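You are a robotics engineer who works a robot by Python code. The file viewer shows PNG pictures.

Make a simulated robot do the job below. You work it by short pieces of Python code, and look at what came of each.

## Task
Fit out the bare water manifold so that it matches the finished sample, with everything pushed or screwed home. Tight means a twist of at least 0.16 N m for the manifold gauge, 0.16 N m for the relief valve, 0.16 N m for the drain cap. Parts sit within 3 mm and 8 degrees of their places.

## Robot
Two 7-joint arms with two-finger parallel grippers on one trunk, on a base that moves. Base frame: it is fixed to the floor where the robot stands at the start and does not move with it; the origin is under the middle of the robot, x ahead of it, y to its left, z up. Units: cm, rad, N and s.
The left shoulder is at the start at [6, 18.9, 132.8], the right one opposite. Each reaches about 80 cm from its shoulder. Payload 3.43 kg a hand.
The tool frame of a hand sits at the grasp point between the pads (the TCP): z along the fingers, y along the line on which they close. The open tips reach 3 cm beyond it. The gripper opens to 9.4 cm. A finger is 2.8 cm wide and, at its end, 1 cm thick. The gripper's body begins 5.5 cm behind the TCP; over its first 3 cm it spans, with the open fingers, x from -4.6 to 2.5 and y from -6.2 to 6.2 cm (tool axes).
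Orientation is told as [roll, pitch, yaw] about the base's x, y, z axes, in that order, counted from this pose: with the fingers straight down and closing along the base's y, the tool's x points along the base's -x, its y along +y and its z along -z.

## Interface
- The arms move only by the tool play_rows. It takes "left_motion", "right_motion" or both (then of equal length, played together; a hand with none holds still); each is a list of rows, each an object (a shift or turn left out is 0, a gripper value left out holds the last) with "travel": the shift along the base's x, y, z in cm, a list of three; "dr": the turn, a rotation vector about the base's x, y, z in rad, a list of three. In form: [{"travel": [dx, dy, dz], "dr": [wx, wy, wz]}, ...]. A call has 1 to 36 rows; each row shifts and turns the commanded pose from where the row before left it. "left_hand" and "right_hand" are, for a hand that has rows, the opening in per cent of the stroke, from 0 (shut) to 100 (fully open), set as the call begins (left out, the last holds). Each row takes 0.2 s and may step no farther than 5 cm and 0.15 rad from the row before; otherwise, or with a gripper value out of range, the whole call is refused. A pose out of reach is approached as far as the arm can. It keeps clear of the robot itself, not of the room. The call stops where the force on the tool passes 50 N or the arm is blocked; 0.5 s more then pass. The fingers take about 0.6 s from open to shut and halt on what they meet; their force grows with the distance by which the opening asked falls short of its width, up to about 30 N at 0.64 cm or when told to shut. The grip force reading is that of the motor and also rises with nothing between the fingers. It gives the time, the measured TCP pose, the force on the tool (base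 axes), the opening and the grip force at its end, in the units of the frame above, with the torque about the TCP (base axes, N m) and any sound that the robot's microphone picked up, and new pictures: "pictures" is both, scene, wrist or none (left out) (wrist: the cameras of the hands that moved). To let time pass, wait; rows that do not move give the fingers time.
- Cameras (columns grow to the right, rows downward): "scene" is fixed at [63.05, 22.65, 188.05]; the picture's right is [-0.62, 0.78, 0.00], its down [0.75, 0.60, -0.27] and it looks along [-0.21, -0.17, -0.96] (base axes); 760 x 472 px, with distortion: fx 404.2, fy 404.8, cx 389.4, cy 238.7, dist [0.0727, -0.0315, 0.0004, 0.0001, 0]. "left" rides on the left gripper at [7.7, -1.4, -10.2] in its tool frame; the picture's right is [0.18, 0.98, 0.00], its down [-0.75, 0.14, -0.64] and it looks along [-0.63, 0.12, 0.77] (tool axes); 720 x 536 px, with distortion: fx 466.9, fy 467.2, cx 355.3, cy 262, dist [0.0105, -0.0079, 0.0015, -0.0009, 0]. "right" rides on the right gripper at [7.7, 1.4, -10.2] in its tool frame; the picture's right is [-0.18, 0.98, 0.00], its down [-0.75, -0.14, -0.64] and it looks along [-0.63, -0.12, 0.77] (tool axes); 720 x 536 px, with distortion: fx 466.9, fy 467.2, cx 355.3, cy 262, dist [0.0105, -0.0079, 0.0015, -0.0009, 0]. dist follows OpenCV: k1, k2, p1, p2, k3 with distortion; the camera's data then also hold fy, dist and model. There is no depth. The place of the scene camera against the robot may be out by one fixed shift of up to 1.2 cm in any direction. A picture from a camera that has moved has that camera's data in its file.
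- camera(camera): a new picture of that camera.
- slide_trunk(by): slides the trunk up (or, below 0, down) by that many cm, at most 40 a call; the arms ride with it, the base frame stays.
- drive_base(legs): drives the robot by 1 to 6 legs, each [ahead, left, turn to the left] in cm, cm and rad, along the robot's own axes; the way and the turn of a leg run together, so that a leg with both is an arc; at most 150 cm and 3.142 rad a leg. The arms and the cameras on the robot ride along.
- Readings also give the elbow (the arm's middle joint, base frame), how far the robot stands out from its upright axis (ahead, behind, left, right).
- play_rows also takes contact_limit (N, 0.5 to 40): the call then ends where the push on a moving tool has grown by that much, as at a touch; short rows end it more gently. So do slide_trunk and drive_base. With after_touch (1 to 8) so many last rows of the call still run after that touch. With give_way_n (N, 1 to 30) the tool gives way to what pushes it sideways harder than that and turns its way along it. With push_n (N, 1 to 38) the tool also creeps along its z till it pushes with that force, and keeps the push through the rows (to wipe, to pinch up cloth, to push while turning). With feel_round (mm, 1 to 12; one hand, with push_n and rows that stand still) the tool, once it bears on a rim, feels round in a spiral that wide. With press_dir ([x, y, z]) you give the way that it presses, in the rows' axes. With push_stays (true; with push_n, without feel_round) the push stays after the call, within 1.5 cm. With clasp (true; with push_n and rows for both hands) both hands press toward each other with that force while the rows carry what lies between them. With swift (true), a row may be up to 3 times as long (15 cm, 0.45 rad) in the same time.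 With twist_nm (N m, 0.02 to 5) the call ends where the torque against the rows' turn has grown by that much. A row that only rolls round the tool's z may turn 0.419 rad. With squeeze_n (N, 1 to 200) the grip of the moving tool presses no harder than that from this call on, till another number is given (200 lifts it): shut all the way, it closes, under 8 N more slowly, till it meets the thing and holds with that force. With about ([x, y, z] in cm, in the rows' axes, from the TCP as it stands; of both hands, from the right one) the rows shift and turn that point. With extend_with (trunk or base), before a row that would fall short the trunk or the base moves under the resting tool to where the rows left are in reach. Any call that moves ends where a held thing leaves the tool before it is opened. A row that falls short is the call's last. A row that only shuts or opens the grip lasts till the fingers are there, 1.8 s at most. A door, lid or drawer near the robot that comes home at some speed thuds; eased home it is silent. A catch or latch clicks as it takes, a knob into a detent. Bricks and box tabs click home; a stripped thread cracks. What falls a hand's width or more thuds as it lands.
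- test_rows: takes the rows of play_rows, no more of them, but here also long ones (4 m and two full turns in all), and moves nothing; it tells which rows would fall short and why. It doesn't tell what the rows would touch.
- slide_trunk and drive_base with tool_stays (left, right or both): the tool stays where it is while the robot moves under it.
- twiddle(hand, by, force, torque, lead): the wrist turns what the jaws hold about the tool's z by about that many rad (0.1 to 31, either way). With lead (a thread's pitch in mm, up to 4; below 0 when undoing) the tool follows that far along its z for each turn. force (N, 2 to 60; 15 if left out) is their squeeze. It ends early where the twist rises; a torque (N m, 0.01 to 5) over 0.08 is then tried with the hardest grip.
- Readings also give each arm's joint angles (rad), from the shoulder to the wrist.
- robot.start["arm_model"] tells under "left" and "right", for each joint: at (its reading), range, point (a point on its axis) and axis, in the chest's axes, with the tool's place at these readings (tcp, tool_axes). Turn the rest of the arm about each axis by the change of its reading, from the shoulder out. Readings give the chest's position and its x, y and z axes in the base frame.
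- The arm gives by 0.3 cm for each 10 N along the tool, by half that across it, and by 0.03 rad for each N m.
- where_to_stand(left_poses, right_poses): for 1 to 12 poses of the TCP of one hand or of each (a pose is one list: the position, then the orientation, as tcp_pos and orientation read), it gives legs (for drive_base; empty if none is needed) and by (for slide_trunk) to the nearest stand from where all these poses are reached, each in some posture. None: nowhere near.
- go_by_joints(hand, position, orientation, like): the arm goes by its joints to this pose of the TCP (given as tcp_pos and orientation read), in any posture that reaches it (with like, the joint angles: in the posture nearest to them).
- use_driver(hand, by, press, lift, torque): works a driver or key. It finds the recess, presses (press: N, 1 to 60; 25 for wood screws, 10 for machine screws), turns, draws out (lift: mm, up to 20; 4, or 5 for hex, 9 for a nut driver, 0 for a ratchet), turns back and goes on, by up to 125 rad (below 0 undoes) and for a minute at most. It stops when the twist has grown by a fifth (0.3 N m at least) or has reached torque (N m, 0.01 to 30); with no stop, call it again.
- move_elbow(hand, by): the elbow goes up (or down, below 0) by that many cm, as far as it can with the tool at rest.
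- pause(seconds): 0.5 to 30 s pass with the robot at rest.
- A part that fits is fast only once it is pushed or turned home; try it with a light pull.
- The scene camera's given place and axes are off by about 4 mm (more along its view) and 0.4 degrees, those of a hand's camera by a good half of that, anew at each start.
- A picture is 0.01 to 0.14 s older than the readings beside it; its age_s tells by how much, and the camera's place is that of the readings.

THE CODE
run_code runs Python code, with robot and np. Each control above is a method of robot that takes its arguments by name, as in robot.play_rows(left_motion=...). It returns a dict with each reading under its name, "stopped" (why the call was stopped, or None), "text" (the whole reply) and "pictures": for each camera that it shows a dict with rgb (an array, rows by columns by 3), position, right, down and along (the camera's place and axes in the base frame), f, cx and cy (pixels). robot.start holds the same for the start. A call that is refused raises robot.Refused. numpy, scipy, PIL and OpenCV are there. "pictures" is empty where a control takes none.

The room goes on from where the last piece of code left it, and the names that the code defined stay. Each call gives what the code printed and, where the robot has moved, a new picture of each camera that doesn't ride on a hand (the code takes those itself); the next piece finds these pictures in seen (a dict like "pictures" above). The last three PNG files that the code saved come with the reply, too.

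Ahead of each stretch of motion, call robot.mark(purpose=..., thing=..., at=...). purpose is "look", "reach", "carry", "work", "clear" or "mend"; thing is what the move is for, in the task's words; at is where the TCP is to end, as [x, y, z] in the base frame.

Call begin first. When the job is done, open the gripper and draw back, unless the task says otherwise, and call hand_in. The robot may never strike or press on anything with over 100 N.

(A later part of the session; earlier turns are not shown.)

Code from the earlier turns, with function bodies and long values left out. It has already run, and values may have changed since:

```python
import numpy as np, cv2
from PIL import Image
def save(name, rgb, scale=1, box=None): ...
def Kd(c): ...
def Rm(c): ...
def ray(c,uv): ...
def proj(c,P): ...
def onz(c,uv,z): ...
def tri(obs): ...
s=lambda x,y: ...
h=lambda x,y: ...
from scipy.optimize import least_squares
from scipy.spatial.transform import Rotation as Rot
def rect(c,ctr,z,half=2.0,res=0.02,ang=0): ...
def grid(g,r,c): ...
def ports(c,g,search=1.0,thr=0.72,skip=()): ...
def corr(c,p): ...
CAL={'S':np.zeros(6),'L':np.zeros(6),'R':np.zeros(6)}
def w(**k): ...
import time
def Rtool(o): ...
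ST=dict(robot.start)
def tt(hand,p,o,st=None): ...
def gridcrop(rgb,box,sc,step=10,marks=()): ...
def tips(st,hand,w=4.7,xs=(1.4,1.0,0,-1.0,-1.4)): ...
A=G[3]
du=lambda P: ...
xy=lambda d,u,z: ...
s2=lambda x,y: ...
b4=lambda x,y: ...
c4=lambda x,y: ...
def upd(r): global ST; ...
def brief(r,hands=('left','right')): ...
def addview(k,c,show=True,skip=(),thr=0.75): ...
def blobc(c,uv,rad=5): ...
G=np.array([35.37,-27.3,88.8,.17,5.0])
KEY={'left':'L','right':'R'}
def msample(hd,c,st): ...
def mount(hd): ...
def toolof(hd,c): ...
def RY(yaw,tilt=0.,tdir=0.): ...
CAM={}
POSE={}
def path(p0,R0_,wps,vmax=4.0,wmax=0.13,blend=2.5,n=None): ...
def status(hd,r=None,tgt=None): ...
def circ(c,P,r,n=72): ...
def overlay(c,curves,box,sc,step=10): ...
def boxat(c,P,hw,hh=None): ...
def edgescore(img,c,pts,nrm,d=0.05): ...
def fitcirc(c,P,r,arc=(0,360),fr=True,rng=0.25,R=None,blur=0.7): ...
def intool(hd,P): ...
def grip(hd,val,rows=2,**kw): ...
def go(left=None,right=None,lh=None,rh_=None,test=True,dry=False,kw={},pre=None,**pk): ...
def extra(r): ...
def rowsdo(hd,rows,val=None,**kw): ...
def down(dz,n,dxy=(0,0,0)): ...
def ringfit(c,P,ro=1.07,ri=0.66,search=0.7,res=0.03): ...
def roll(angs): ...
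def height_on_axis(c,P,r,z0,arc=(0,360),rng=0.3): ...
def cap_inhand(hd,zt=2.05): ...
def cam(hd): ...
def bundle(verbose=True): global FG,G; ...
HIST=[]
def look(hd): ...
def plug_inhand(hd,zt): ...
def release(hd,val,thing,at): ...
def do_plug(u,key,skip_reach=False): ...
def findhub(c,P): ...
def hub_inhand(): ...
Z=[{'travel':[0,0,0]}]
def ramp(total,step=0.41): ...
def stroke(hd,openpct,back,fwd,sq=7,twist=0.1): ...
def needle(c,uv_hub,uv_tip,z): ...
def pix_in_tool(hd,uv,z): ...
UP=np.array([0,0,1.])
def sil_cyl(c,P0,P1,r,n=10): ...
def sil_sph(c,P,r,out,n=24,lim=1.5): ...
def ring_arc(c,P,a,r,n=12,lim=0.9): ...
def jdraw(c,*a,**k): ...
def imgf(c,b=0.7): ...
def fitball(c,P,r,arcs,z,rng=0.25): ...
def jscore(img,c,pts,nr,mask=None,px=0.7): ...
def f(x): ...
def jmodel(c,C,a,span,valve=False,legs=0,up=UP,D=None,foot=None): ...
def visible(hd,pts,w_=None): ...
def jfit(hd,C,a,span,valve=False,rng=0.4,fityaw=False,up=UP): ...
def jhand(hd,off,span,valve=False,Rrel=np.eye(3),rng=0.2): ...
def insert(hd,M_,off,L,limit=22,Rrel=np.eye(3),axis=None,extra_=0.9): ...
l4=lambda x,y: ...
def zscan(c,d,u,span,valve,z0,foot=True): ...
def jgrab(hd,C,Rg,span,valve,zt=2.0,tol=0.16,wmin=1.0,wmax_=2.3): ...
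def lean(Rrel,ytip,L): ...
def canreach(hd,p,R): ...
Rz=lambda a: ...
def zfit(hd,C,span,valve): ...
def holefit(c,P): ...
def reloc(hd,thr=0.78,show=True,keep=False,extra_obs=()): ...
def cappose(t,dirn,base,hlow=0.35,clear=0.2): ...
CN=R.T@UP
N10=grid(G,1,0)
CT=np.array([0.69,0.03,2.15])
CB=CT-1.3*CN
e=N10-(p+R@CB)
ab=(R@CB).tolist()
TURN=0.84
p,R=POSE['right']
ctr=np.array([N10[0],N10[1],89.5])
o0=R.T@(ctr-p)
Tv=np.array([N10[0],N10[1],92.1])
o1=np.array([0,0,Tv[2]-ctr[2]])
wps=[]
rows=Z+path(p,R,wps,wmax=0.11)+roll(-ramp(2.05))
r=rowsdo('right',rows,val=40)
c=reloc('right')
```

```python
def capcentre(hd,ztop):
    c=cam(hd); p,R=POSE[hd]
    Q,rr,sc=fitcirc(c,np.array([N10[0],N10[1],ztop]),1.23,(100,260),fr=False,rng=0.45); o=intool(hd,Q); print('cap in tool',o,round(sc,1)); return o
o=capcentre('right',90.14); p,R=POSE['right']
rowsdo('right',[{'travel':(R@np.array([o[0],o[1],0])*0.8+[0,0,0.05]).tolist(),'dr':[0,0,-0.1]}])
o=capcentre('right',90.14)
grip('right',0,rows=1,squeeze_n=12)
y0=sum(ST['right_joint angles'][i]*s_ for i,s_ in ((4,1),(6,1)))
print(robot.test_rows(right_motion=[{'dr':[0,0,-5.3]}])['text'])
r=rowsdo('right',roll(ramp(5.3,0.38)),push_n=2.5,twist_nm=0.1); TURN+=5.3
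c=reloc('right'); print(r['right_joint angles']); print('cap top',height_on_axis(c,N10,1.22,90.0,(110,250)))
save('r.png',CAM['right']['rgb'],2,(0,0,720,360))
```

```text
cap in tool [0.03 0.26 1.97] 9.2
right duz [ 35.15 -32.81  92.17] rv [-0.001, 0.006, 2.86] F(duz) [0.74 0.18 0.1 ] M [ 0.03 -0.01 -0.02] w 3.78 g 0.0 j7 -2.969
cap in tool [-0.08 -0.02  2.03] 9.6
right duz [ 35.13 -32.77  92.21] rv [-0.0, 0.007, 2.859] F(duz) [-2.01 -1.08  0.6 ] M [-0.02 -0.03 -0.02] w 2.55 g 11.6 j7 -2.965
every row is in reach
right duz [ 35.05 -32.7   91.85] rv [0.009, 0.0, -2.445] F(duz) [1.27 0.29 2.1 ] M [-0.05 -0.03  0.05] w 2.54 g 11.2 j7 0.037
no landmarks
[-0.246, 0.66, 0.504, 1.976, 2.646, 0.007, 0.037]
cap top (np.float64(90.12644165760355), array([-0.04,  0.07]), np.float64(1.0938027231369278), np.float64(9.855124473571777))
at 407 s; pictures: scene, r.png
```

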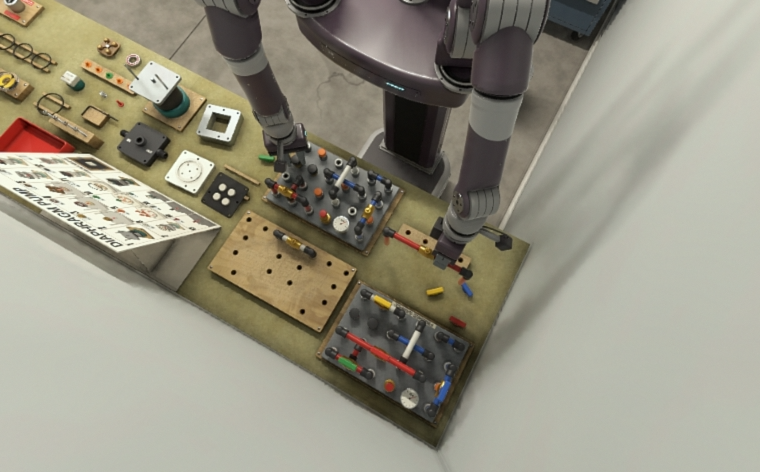

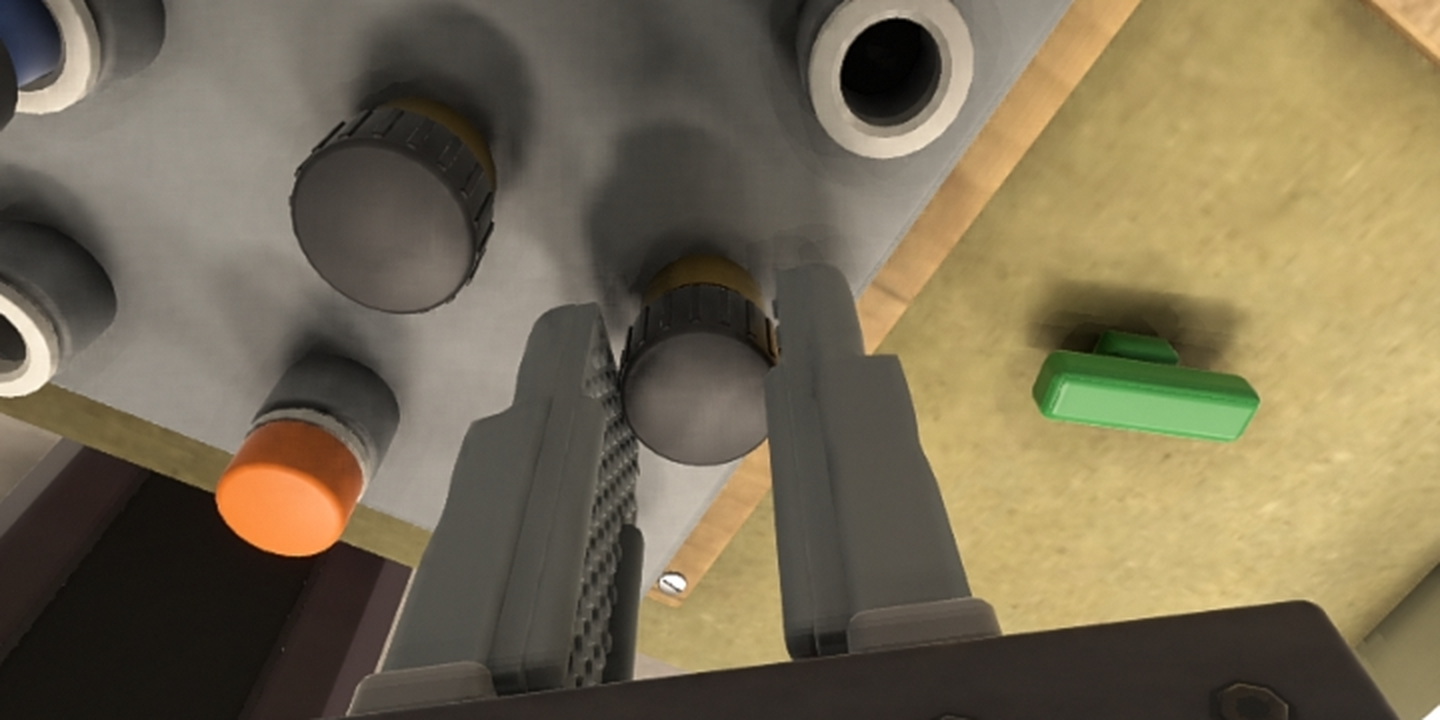

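```python
for i in range(2):
    rowsdo('right',Z+roll(-ramp(5.3)),val=36); o=capcentre('right',90.0-0.11*i)
    grip('right',0,rows=1,squeeze_n=12)
    r=rowsdo('right',roll(ramp(5.3,0.38)),push_n=2.0,twist_nm=0.1); print(r['right_joint angles'])
    if r['stopped']: break
    TURN+=5.3
print(TURN)
c=reloc('right'); print('cap top',height_on_axis(c,N10,1.24,89.7,(110,200)),'other cap',height_on_axis(c,grid(G,1,1),1.24,89.5,(110,250)))
save('r.png',CAM['right']['rgb'],2,(0,0,720,360))
```

```text
right duz [ 35.29 -32.87  91.82] rv [-0.006, -0.002, 2.862] F(duz) [0.51 0.01 0.4 ] M [-0.04 -0.01  0.04] w 3.32 g 0.1 j7 -2.354
cap in tool [0.06 0.01 1.82] 10.2
right duz [ 35.32 -32.85  91.77] rv [-0.004, -0.001, 2.862] F(duz) [2.85 1.24 0.5 ] M [-0.   -0.07 -0.03] w 2.52 g 11.1 j7 -2.353
right duz [ 35.22 -32.71  91.55] rv [0.008, 0.002, -2.453] F(duz) [2.54 4.74 0.7 ] M [ 0.07 -0.04  0.03] w 2.54 g 10.9 j7 0.532
[-0.246, 0.651, 0.517, 1.969, 2.157, 0.003, 0.532]
right duz [ 34.95 -32.89  91.59] rv [-0.001, 0.001, 2.858] F(duz) [ 0.83 -1.06 -0.4 ] M [ 0.01  0.01 -0.01] w 3.44 g 0.1 j7 -1.944
cap in tool [ 0.1  -0.11  1.7 ] 10.8
right duz [ 35.09 -32.81  91.62] rv [-0.001, 0.001, 2.859] F(duz) [3.69 1.4  1.3 ] M [ 0.    0.02 -0.02] w 2.52 g 10.9 j7 -1.943
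right duz [ 35.11 -32.64  91.5 ] rv [0.01, 0.005, -2.451] F(duz) [3.02 2.22 0.7 ] M [ 0.07 -0.03  0.02] w 2.51 g 10.9 j7 0.953
[-0.243, 0.646, 0.539, 1.95, 1.733, 0.007, 0.953]
16.74
no landmarks
cap top (np.float64(89.72153850663639), array([-0.06,  0.11]), np.float64(1.199424486839376), np.float64(10.093504905700684)) other cap (np.float64(89.7213137627671), array([0.01, 0.07]), np.float64(1.2270023874504974), np.float64(9.298491477966309))
at 425 s; pictures: scene, r.png
```

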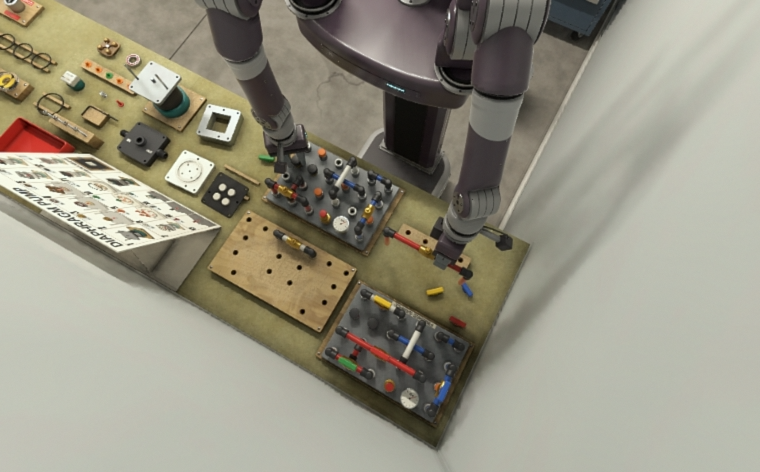

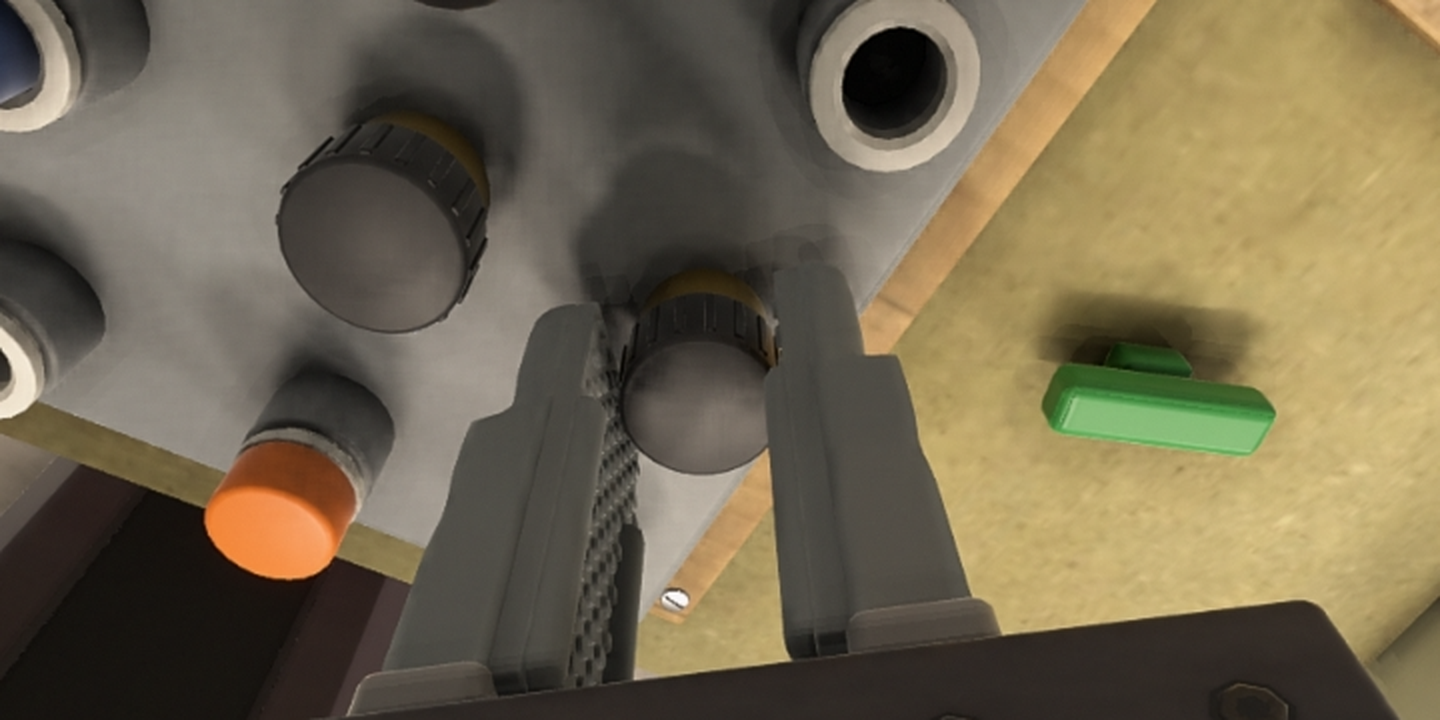

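```python
c=look('right'); status('right'); 
sc=robot.camera(camera='scene')['pictures']['scene']
from PIL import Image
Image.fromarray(c['rgb']).save('r.png'); Image.fromarray(sc['rgb']).resize((1520,944),Image.LANCZOS).save('s.png')
print(ST['right_joint angles'], ST['left_joint angles'])
print(robot.start['arm_model']['right'])
```

```text
right duz [ 35.11 -32.64  91.5 ] rv [0.01, 0.005, -2.451] F(duz) [3.02 2.22 0.7 ] M [ 0.07 -0.03  0.02] w 2.51 g 10.9 j7 0.953
[-0.243, 0.646, 0.539, 1.95, 1.733, 0.007, 0.953] [0.469, -0.007, 1.115, 1.44, 0.375, 0.353, -2.372]
{'at': [0.14382, 0.12601, 0.42307, 2.12476, 0.00192, 0.46722, -0.14608], 'range': [[-2.25147, 2.25147], [-0.31416, 2.70526], [-0.45379, 1.65806], [0.03491, 2.56563], [-2.86234, 2.86234], [-2.00713, 0.95993], [-3.00197, 3.00197]], 'point': [[5.84, -18.84, -9.95], [5.83, -18.84, 0.05], [7.78, -19.12, 15.81], [18.89, -20.72, 27.56], [25.82, -21.73, 21.4], [34.05, -22.92, 5.0], [34.07, -22.92, -2.0]], 'axis': [[0.0013, -0.0004, -1.0], [0.1434, 0.9897, -0.0002], [0.1434, 0.9897, -0.0002], [0.1434, 0.9897, -0.0002], [0.4474, -0.065, -0.892], [0.145, 0.9894, 0.0007], [0.002, 0.0004, -1.0]], 'slides': [False, False, False, False, False, False, False], 'tcp': [34.09, -22.92, -15.5], 'tool_axes': [[-1.0, -0.0006, -0.002], [-0.0006, 1.0, 0.0004], [0.002, 0.0004, -1.0]]}
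at 425 s; pictures: r.png, s.png
```

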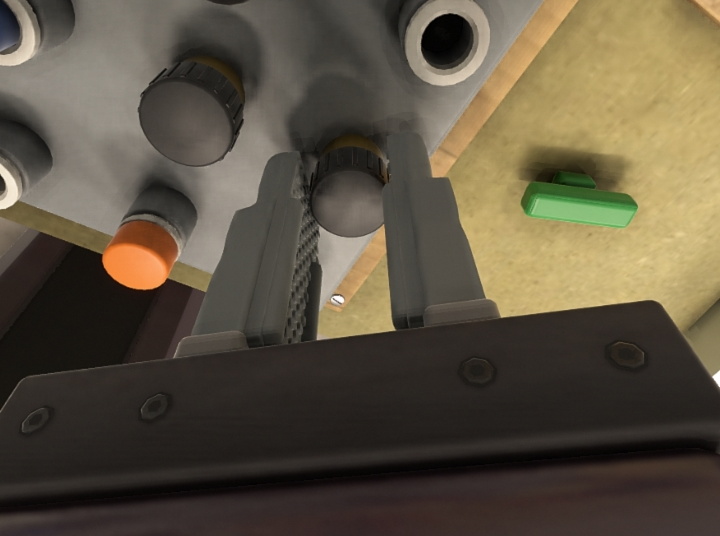

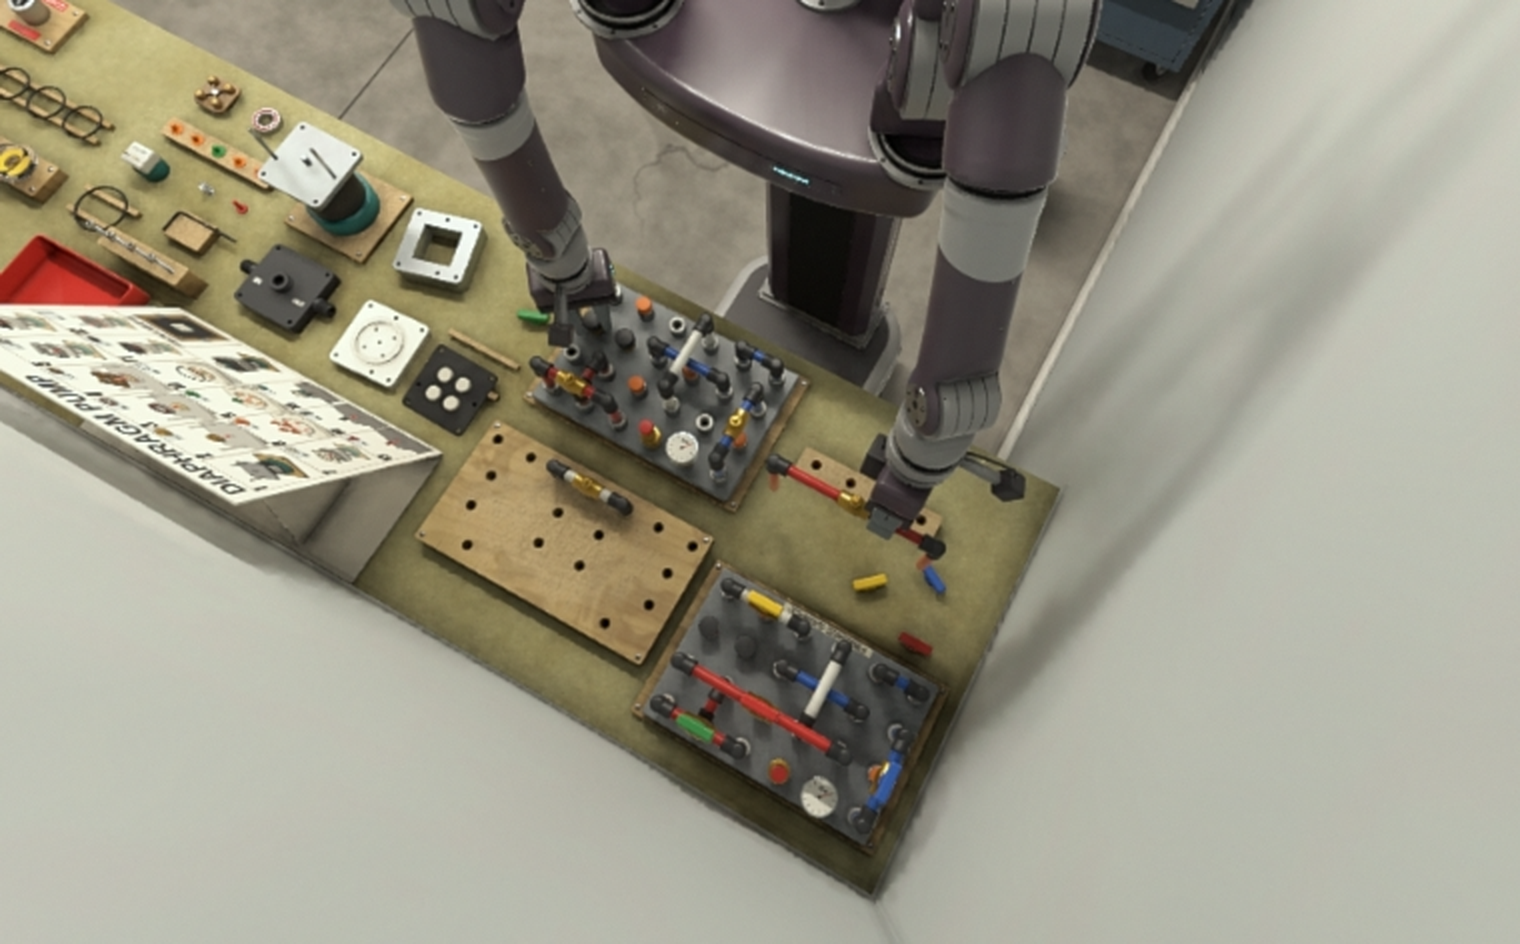

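```python
for tot in (1.5,2.0,2.5,3.0):
    n=int(np.ceil(tot/0.14))
    print(tot, robot.test_rows(right_motion=roll([tot/n]*n))['text'][:400])
print(ST['text'][-1500:])
```

```text
1.5 every row is in reach
2.0 every row is in reach
2.5 every row is in reach
3.0 every row is in reach
time_s: 425.2
left_tcp_pos: [40.17, 20.13, 103.25]
left_orientation: [0.291, 0.001, -1.403]
left_force: [-0.2, -0.7, -1.2]
left_moment: [0.03, -0.01, 0.02]
left_width: 1.13
left_finger_force: 29.7
left_joint angles: [0.469, -0.007, 1.115, 1.44, 0.375, 0.353, -2.372]
left_elbow: [19.8, 8.38, 143.62]
right_tcp_pos: [40.19, -26.39, 91.48]
right_orientation: [-0.002, 0.009, -2.282]
right_force: [2.6, 2.7, 0.7]
right_moment: [0.07, -0.02, 0.02]
right_width: 2.51
right_finger_force: 10.9
right_joint angles: [-0.243, 0.646, 0.539, 1.95, 1.733, 0.007, 0.953]
right_elbow: [36.94, -28.08, 138.91]
right joints allow a turn about the tool's z of: [3.142, -6.283]
trunk travel left (down, up): [-80.8, 18.2]
robot x, y, heading: [4.4, -20.3, 0.16]
stands out: [45.1, 24.9, 44.7, 26.7]
chest position: [4.31, -20.34, 123.6]
chest axes: [[0.987, 0.1604, -0.0015], [-0.1604, 0.987, -0.0011], [0.0013, 0.0014, 1.0]]
at 425 s; pictures: scene
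```

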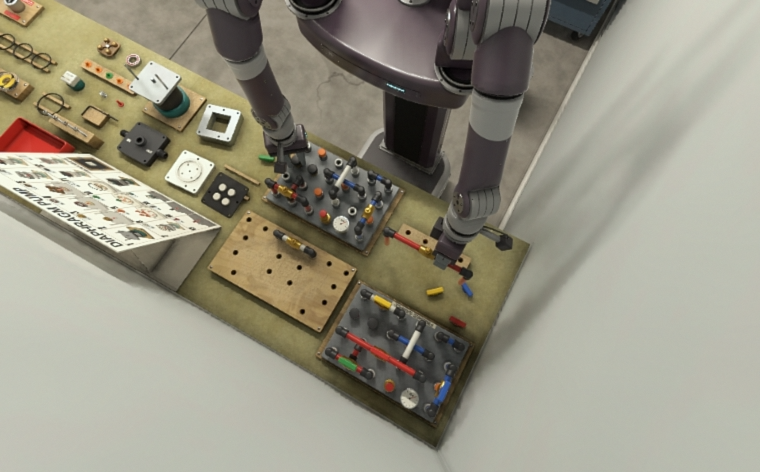

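```python
robot.mark(purpose='work',thing='drain cap',at=list(map(float,POSE['right'][0]-UP*0.05)))
rows=[dict(r_,travel=[0,0,-0.003]) for r_ in roll([0.1]+[0.16]*17)]
r=rowsdo('right',rows,twist_nm=0.1,squeeze_n=16)
print(r['stopped'],r['right_joint angles'],r['right_moment'],r['right_orientation'])
Image.fromarray(CAM['right']['rgb']).save('r.png')
```

```text
> stopped in row 15 (right hand): the torque grew by the amount asked; the commanded pose is now the measured one
right duz [ 35.06 -32.75  91.41] rv [0.001, 0.001, 1.769] F(duz) [2.06 0.15 2.2 ] M [ 0.06  0.06 -0.1 ] w 2.47 g 14.0 j7 2.025
stopped in row 15 (right hand): the torque grew by the amount asked; the commanded pose is now the measured one [-0.248, 0.67, 0.503, 1.969, 2.726, 0.0, 2.025] [0.05, 0.07, -0.1] [-0.001, 0.001, 1.941]
at 429 s; pictures: scene, r.png
```

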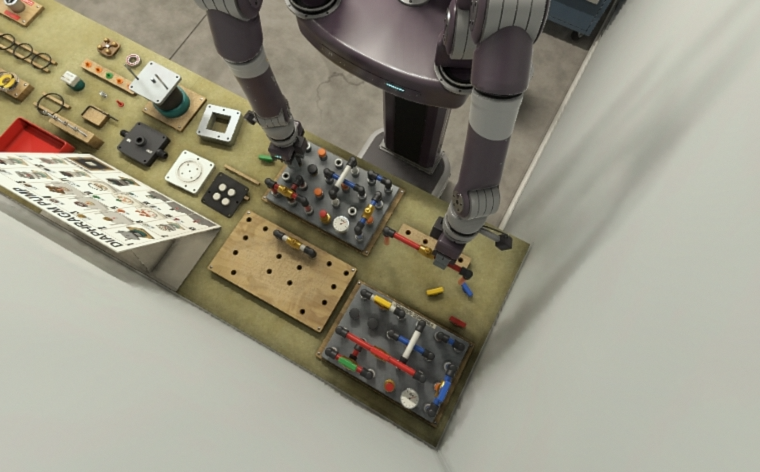

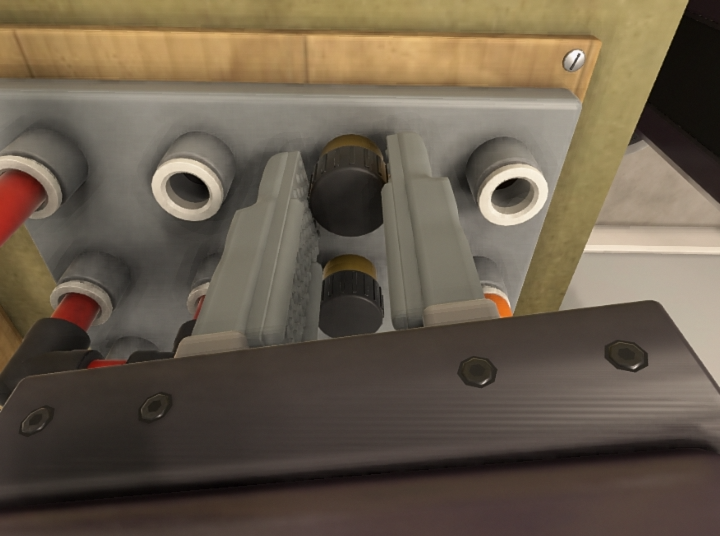

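```python
robot.mark(purpose='work',thing='drain cap',at=list(map(float,POSE['right'][0])))
r=rowsdo('right',roll([0.08,0.08,0.07,0.05])+[Z,Z],squeeze_n=22)
print(r['right_moment'],r['right_joint angles'])
for k in range(4):
    m=r['right_moment'][2]
    if m>=0.215: break
    a=float(np.clip((0.235-m)/0.6,0.04,0.2))
    r=rowsdo('right',roll([a/2,a/2])+[Z,Z]); print(a,r['right_moment'],r['right_joint angles'])
```

```text
Traceback (most recent call last):
  File "code93", line 2, in <module>
    r=rowsdo('right',roll([0.08,0.08,0.07,0.05])+[Z,Z],squeeze_n=22)
  File "code22", line 30, in rowsdo
    r=upd(robot.play_rows(**a)); extra(r); look(hd); status(hd,r); return r
          ~~~~~~~~~~~~~~~^^^^^
Refused: a row must be an object with the names that the interface gives
at 429 s; pictures: none, as the robot has not moved
```

```python
print(type(Z), Z if not hasattr(Z,'shape') else Z.shape)
STILL={'travel':[0,0,0]}
robot.mark(purpose='work',thing='drain cap',at=list(map(float,POSE['right'][0])))
r=rowsdo('right',roll([0.08,0.08,0.07,0.05])+[STILL,STILL],squeeze_n=22)
print(r['right_moment'],r['right_joint angles'])
for k in range(4):
    m=r['right_moment'][2]
    if m>=0.215: break
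    a=float(np.clip((0.235-m)/0.6,0.04,0.2))
    r=rowsdo('right',roll([a/2,a/2])+[STILL,STILL]); print(a,r['right_moment'],r['right_joint angles'])
```

```text
<class 'list'> [{'travel': [0, 0, 0]}]
right duz [ 35.11 -32.73  91.5 ] rv [0.002, 0.002, 1.505] F(duz) [-1.41  1.86 -0.2 ] M [ 0.02 -0.01  0.13] w 2.48 g 17.5 j7 2.161
[0.02, -0.01, 0.13] [-0.248, 0.682, 0.483, 1.977, 2.857, 0.0, 2.161]
right duz [ 35.15 -32.8   91.49] rv [-0.0, 0.0, 1.33] F(duz) [-2.67 -0.76  0.4 ] M [-0.04 -0.01  0.26] w 2.49 g 17.4 j7 2.316
0.175 [-0.04, -0.02, 0.26] [-0.25, 0.67, 0.503, 1.969, 2.878, 0.0, 2.316]
at 431 s; pictures: scene
```

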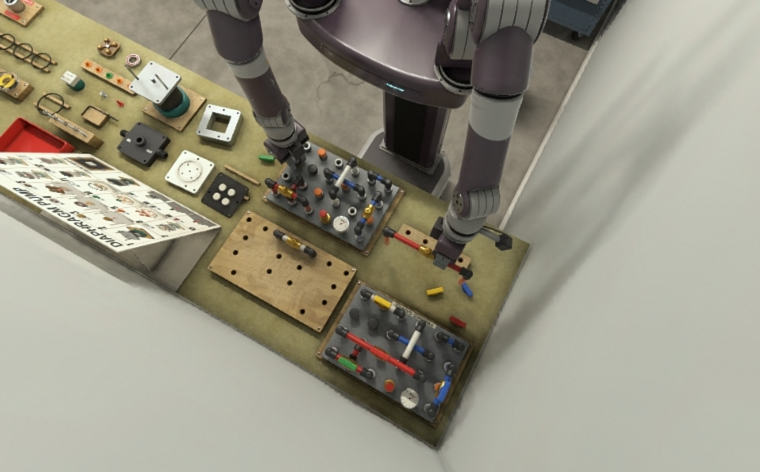

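```python
Hg=xy(37.3,-41.5,86.3)
cands=[]
for i,(hd,c) in enumerate(HIST):
    cc=corr(c,CAL[KEY[hd]])
    if (Hg-cc['position'])@cc['along']<3: continue
    uv=proj(cc,Hg)
    if 30<uv[0]<690 and 30<uv[1]<330:
        rgb=c['rgb'][int(uv[1])-25:int(uv[1])+25,int(uv[0])-25:int(uv[0])+25].astype(int)
        g=((rgb[...,1]>rgb[...,0]+30)&(rgb[...,1]>rgb[...,2]+30)).mean()
        if g>0.05: cands.append(i); print(i,hd,du(cc['position']),np.round(uv),round(g,2))
print(len(HIST))
```

```text
24 right [ 33.86 -52.84 105.41] [120.  87.] 0.83
25 right [ 33.66 -52.76 100.42] [ 53. 142.] 0.98
26 right [ 33.55 -52.9  100.5 ] [ 53. 144.] 0.97
60 right [ 39.41 -55.42 111.59] [432. 160.] 0.12
67 right [ 39.39 -55.47 111.59] [432. 160.] 0.11
120 right [ 41.69 -29.18 101.85] [575. 203.] 0.69
123 right [ 41.9  -29.25 101.54] [575. 209.] 0.68
126 right [ 41.78 -29.2  101.51] [580. 210.] 0.7
127 right [ 41.78 -29.2  101.51] [580. 210.] 0.7
131
at 431 s; pictures: none, as the robot has not moved
```

```python
ims=[]
for i in (24,25,127):
    hd,c=HIST[i]; cc=corr(c,CAL[KEY[hd]])
    b=boxat(cc,xy(37.3,-41.5,86.0),80,60)
    b=(max(b[0],0),b[1],max(b[0],0)+160,b[3])
    ims.append(overlay(cc,[],b,5,10))
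for k,im in enumerate(ims): save(f'h{k}.png',im)
```

```text
at 431 s; pictures: h0.png, h1.png, h2.png
```

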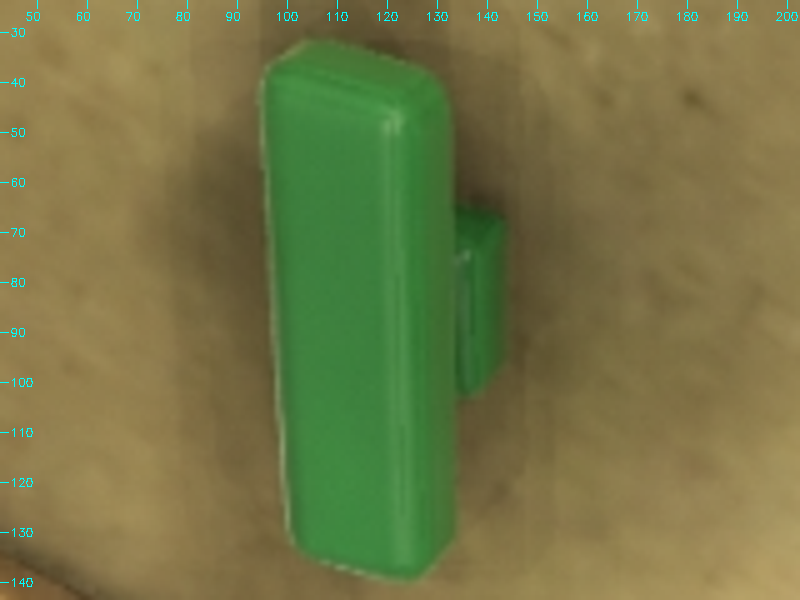

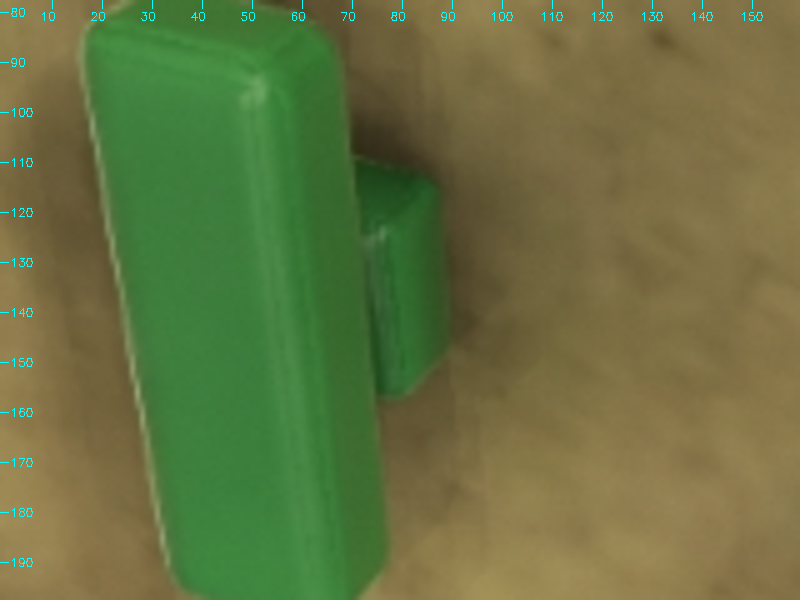

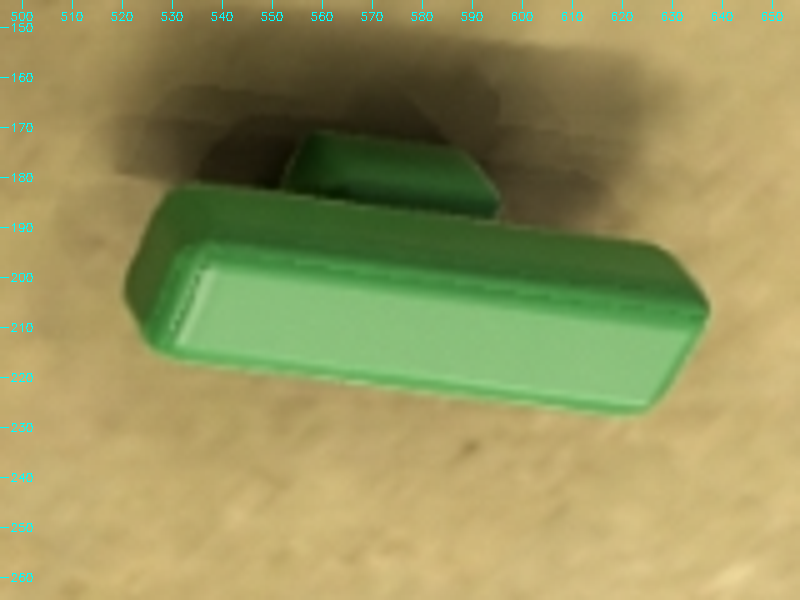

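```python
from scipy.spatial import ConvexHull
from scipy import ndimage as ndi
_sp=np.array([[np.cos(a)*np.cos(b),np.sin(a)*np.cos(b),np.sin(b)] for a in np.arange(12)*np.pi/6 for b in np.linspace(-np.pi/2,np.pi/2,7)])
_cs=np.array([[i,j,k] for i in(-1,1) for j in(-1,1) for k in(-1,1)],float)
def rbox(hx,hy,z0,z1,r):
    c_=_cs*np.array([hx-r,hy-r,(z1-z0)/2-r])+[0,0,(z0+z1)/2]
    return (c_[:,None]+_sp*r).reshape(-1,3)
def hparts(P,R,S):
    L_,W_,z1,z2,hs,r=S
    return [P+rbox(L_/2,W_/2,z1,z2,r)@R.T, P+rbox(hs/2,hs/2,0,z1+0.1,0.06)@R.T]
def sdh(pts2,q):
    h=ConvexHull(pts2); return (q@h.equations[:,:2].T+h.equations[:,2]).max(1)
def cscore(rgb,col):
    f=rgb.astype(float); r,g,b=f[...,0],f[...,1],f[...,2]; s=r+g+b+25
    return {'green':(g-r)/s-0.06,'blue':(b-r)/s-0.04,'red':(r-g)/s-0.22,'yellow':((r+g)/2-b)/s-0.27}[col]
def ccont(c,P,col,hw=110):
    u,v=proj(c,P); x0,y0=int(max(u-hw,0)),int(max(v-hw,0)); sub=c['rgb'][y0:int(v+hw),x0:int(u+hw)]
    s=cv2.resize(cv2.GaussianBlur(cscore(sub,col).astype(np.float32),(0,0),0.6),None,fx=4,fy=4,interpolation=cv2.INTER_CUBIC)
    lab,n=ndi.label(s>0); 
    if n==0: return None
    sz=ndi.sum(s>0,lab,range(1,n+1)); cm=np.array(ndi.center_of_mass(s>0,lab,range(1,n+1)))
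    dd=np.hypot(cm[:,1]/4+x0-u,cm[:,0]/4+y0-v); k=np.argmax(sz/(1+(dd/30)**2))
    m=ndi.binary_fill_holes(lab==k+1).astype(np.uint8)
    ct=max(cv2.findContours(m,cv2.RETR_EXTERNAL,cv2.CHAIN_APPROX_NONE)[0],key=len)[:,0,:].astype(float)[::6]
    ct=(ct+0.5)/4-0.5+[x0,y0]
    return ct[(ct[:,0]>2)&(ct[:,0]<c['rgb'].shape[1]-3)&(ct[:,1]>2)]
def hres(c,ct,P,R,S):
    a,b=[proj(c,q) for q in hparts(P,R,S)]
    return np.minimum(sdh(a,ct),sdh(b,ct))
def hdraw(c,P,R,S):
    out=[]
    for q in hparts(P,R,S):
        p2=proj(c,q); h=ConvexHull(p2); v=p2[h.vertices]; 
        out.append(np.concatenate([np.linspace(v[i],v[(i+1)%len(v)],max(2,int(np.linalg.norm(v[i]-v[(i+1)%len(v)])))) for i in range(len(v))]))
    return out
RZ=lambda a:Rot.from_rotvec([0,0,A+a]).as_matrix()
views=[]
for i in (24,25,120,127):
    hd,c=HIST[i]; cc=corr(c,CAL[KEY[hd]]); views.append((cc,ccont(cc,xy(37.3,-41.5,86.2),'green')))
def f(x):
    res=[]
    for k,(c,ct) in enumerate(views):
        sh=x[9+3*k:12+3*k]
        res.append(hres(c,ct,xy(x[0],x[1],85)+sh,RZ(x[2]),x[3:9])); res.append(sh/0.1*2)
    return np.concatenate(res)
best=None
for a0 in (0.8,2.3):
    o=least_squares(f,np.r_[37.3,-41.5,a0,4.4,1.2,0.8,1.5,1.4,0.15,np.zeros(12)],loss='soft_l1',f_scale=0.7,diff_step=None,x_scale=0.1,max_nfev=60)
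    print(o.cost,np.round(o.x,3))
    if best is None or o.cost<best.cost: best=o
x=best.x; HS=x[3:9].copy(); HG=xy(x[0],x[1],85); HGa=x[2]
for k,j in enumerate((0,1,3)):
    c,ct=views[j]; b=boxat(c,HG+UP,80,70); b=(max(b[0],0),b[1],max(b[0],0)+160,b[3])
    save(f'h{k}.png',overlay(c,hdraw(c,HG+x[9+3*j:12+3*j],RZ(HGa),HS),b,5,10))
```

```text
40.861320308976026 [ 37.4  -41.36   1.94   4.12   1.15   0.83   1.87   1.31   0.27   0.02  -0.04   0.06  -0.    -0.02  -0.1   -0.04   0.01  -0.21   0.01   0.09  -0.05]
40.86136688292741 [ 37.4  -41.36   1.94   4.12   1.15   0.83   1.87   1.31   0.27   0.02  -0.04   0.06  -0.    -0.02  -0.1   -0.04   0.01  -0.21   0.01   0.09  -0.05]
at 431 s; pictures: h0.png, h1.png, h2.png
```

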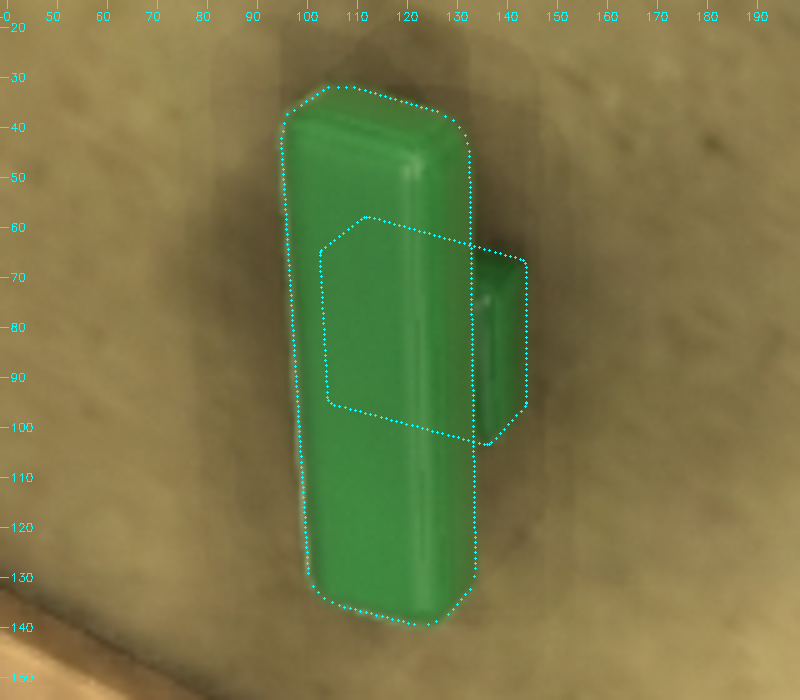

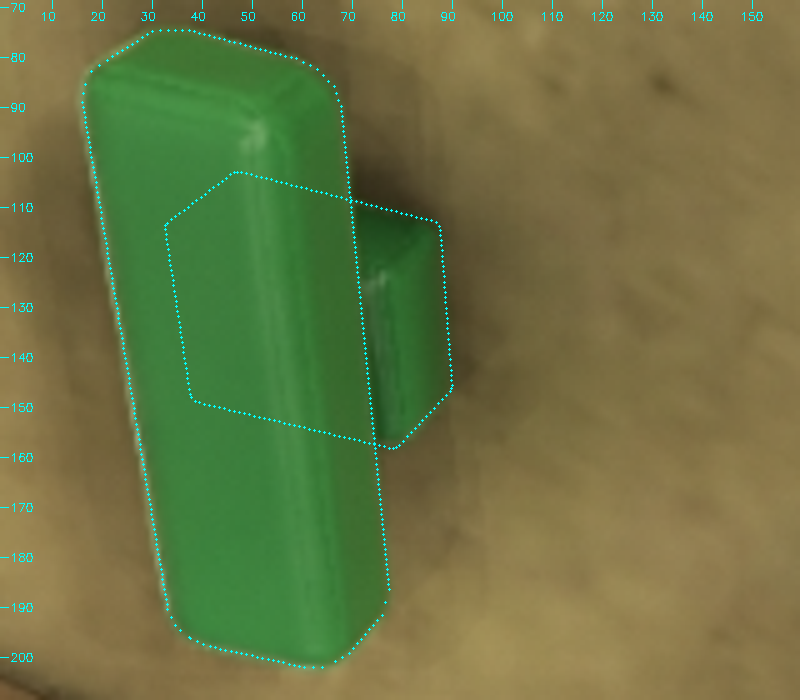

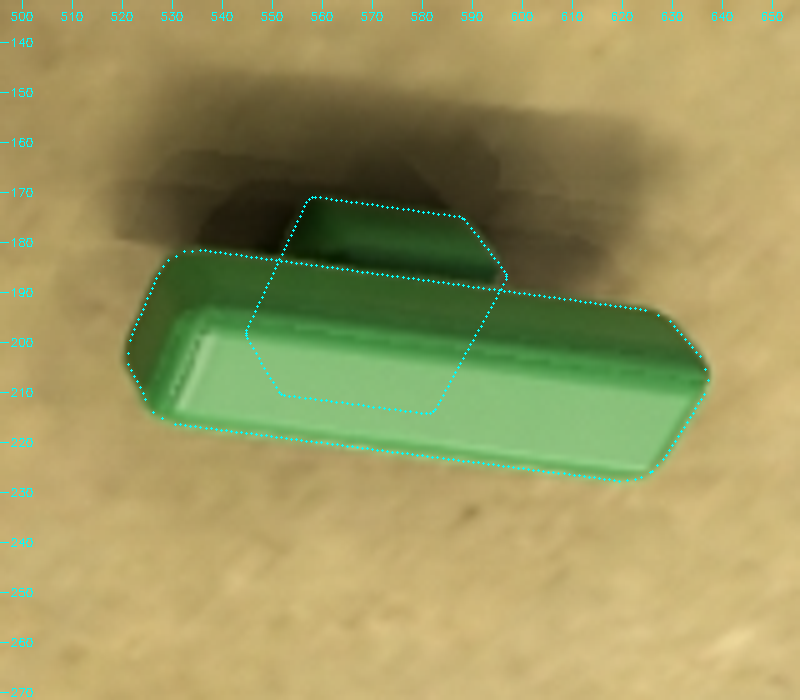

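```python
hd='right'
Z=[{'travel':[0,0,0]}]
RgH=RY(HGa-np.pi); hov=HG+UP*7.0
p0,R0_=POSE[hd]
yaw0=Rot.from_matrix(R0_@RY(0).T).as_rotvec()[2]
tot=(HGa-np.pi)-(yaw0-2*np.pi); print(yaw0,tot)
def unwind_rows(p0,wps,tot,n):
    rows=path(p0,RY(0),[(w[0],None)+tuple(w[1:]) for w in wps],n=n)
    w_=np.ones(n); w_[0]=0.25; w_[1]=0.7; w_[-1]=0.3; w_[-2]=0.7; a=w_/w_.sum()*tot
    return [dict(r_,dr=[0,0,float(b)]) for r_,b in zip(rows,a)]
rows=unwind_rows(p0,[(p0+UP*4.2,1.3),(hov+UP*3.2,2.2),(hov,1.6)],tot,12)
for r_ in rows: print(np.round(r_['travel'],2),round(r_['dr'][2],3))
print(robot.test_rows(right_motion=rows)['text'])
```

```text
1.329786961379813 3.747333533008489
[ 0.   -0.    0.35] 0.094
[0.   0.   1.01] 0.264
[0.   0.   1.17] 0.377
[ 0.05 -0.1   1.1 ] 0.377
[ 0.44 -0.97  0.48] 0.377
[ 0.79 -1.73 -0.07] 0.377
[ 0.82 -1.79 -0.11] 0.377
[ 0.81 -1.79 -0.11] 0.377
[ 0.62 -1.36 -0.43] 0.377
[ 0.14 -0.32 -1.2 ] 0.377
[ 0.   -0.   -1.24] 0.264
[ 0.    0.   -0.43] 0.113
every row is in reach
at 431 s; pictures: scene
```

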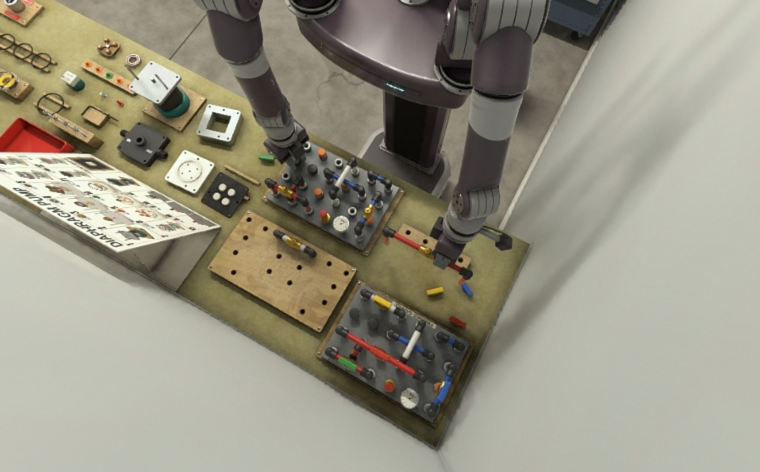

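```python
release('right',36,'drain cap',p0+UP*4.2)
robot.mark(purpose='reach',thing='green handle',at=list(map(float,HG+UP*3.4)))
p0,R0_=POSE[hd]; yaw0=Rot.from_matrix(R0_@RY(0).T).as_rotvec()[2]; tot=(HGa-np.pi)-(yaw0-2*np.pi)
rows=unwind_rows(p0,[(p0+UP*4.2,1.3),(hov+UP*3.2,2.2),(hov,1.6)],tot,12)
r=rowsdo(hd,rows); time.sleep(0.3); c=look(hd); status(hd,r,(hov,RgH)); print(r['right_joint angles'])
def hfit(hd,P,a,col,S=None,mask=True):
    S=HS if S is None else S; c=cam(hd); ct=ccont(c,P+UP*1.3,col)
    if mask:
        keep=np.ones(len(ct),bool)
        for dx,dy in ((4,0),(-4,0),(0,4),(0,-4)): keep&=visible(hd,onz(c,ct+[dx,dy],P[2]+1.3))
        ct=ct[keep]
    f=lambda x:np.r_[hres(c,ct,P+x[:3],RZ(a+x[3]),S),x[2]/0.1*3]
    o=least_squares(f,np.zeros(4),loss='soft_l1',f_scale=0.7,x_scale=0.1)
    P2=P+o.x[:3]; a2=a+o.x[3]
    print('hfit',col,du(P2),'yaw',round(a2,3),'n',len(ct),'rms',round(float(np.sqrt((o.fun[:-1]**2).mean())),2),'in tool',np.round(intool(hd,P2),2))
    return P2,a2,overlay(c,hdraw(c,P2,RZ(a2),S),boxat(c,P2+UP,90,90),4,20)
HG2,HGa2,im=hfit(hd,HG,HGa,'green'); save('h0.png',im); save('r.png',c['rgb'])
```

```text
right duz [ 35.04 -32.77  91.54] rv [-0.002, 0.002, 1.32] F(duz) [ 0.05  0.3  -0.3 ] M [-0.    0.03 -0.01] w 3.4 g 0.0 j7 2.323
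Traceback (most recent call last):
  File "code99", line 5, in <module>
    r=rowsdo(hd,rows); time.sleep(0.3); c=look(hd); status(hd,r,(hov,RgH)); print(r['right_joint angles'])
  File "code22", line 30, in rowsdo
    r=upd(robot.play_rows(**a)); extra(r); look(hd); status(hd,r); return r
          ~~~~~~~~~~~~~~~^^^^^
Refused: row 2 steps farther than a row can; nothing moved
at 432 s; pictures: scene
```

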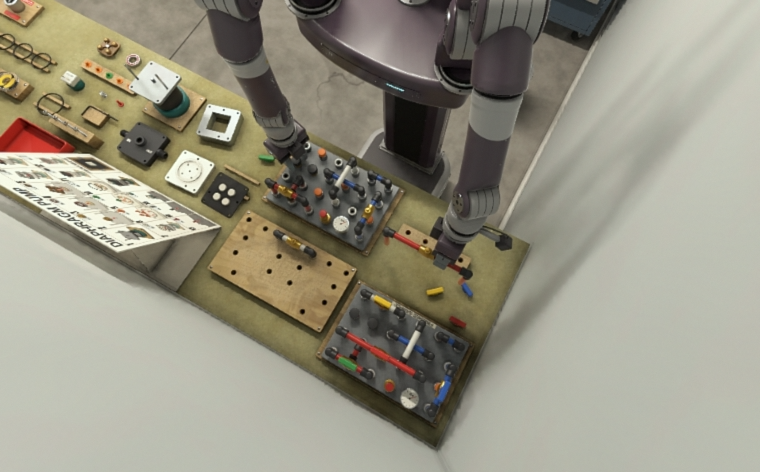

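```python
robot.mark(purpose='reach',thing='green handle',at=list(map(float,HG+UP*3.4)))
p0,R0_=POSE[hd]; yaw0=Rot.from_matrix(R0_@RY(0).T).as_rotvec()[2]; tot=(HGa-np.pi)-(yaw0-2*np.pi)
rows=unwind_rows(p0,[(p0+UP*4.2,1.5),(hov+UP*3.2,1.9),(hov,1.2)],tot,28)
assert max(r_['dr'][2] for r_ in rows)<0.15
assert 'every row' in robot.test_rows(right_motion=rows)['text']
r=rowsdo(hd,rows); time.sleep(0.3); c=look(hd); status(hd,r,(hov,RgH)); print(r['right_joint angles'])
def hfit(hd,P,a,col,S=None,mask=True):
    S=HS if S is None else S; c=cam(hd); ct=ccont(c,P+UP*1.3,col)
    if mask:
        keep=np.ones(len(ct),bool)
        for dx,dy in ((4,0),(-4,0),(0,4),(0,-4)): keep&=visible(hd,onz(c,ct+[dx,dy],P[2]+1.3))
        ct=ct[keep]
    f=lambda x:np.r_[hres(c,ct,P+x[:3],RZ(a+x[3]),S),x[2]/0.1*3]
    o=least_squares(f,np.zeros(4),loss='soft_l1',f_scale=0.7,x_scale=0.1)
    P2=P+o.x[:3]; a2=a+o.x[3]
    print('hfit',col,du(P2),'yaw',round(a2,3),'n',len(ct),'rms',round(float(np.sqrt((o.fun[:-1]**2).mean())),2),'in tool',np.round(intool(hd,P2),2))
    return P2,a2,overlay(c,hdraw(c,P2,RZ(a2),S),boxat(c,P2+UP,90,90),4,20)
save('r.png',c['rgb'])
HG2,HGa2,im=hfit(hd,HG,HGa,'green'); save('h0.png',im)
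```

```text
> right hand out of reach, approached as far as the arm can: row 11 (row 11: joint 7 at its end (1 is at the shoulder); short by 0.4 cm and 0.052 rad)
right duz [ 35.61 -34.32  95.22] rv [-0.005, 0.002, 2.716] F(duz) [0.82 0.06 0.9 ] M [-0.01 -0.01  0.02] w 3.4 g 0.1 j7 1.613
right duz [ 35.61 -34.32  95.22] rv [-0.005, 0.002, 2.716] F(duz) [0.82 0.06 0.9 ] M [-0.01 -0.01  0.02] w 3.4 g 0.1 j7 1.613 err [-1.79  7.04  3.22] [0.003, -0.004, -2.361]
[-0.192, 0.88, -0.119, 2.375, 2.138, -0.002, 1.613]
hfit green [ 37.55 -41.23  85.  ] yaw 1.963 n 17 rms 0.1 in tool [ 4.57  5.48 10.24]
at 435 s; pictures: scene, r.png, h0.png
```

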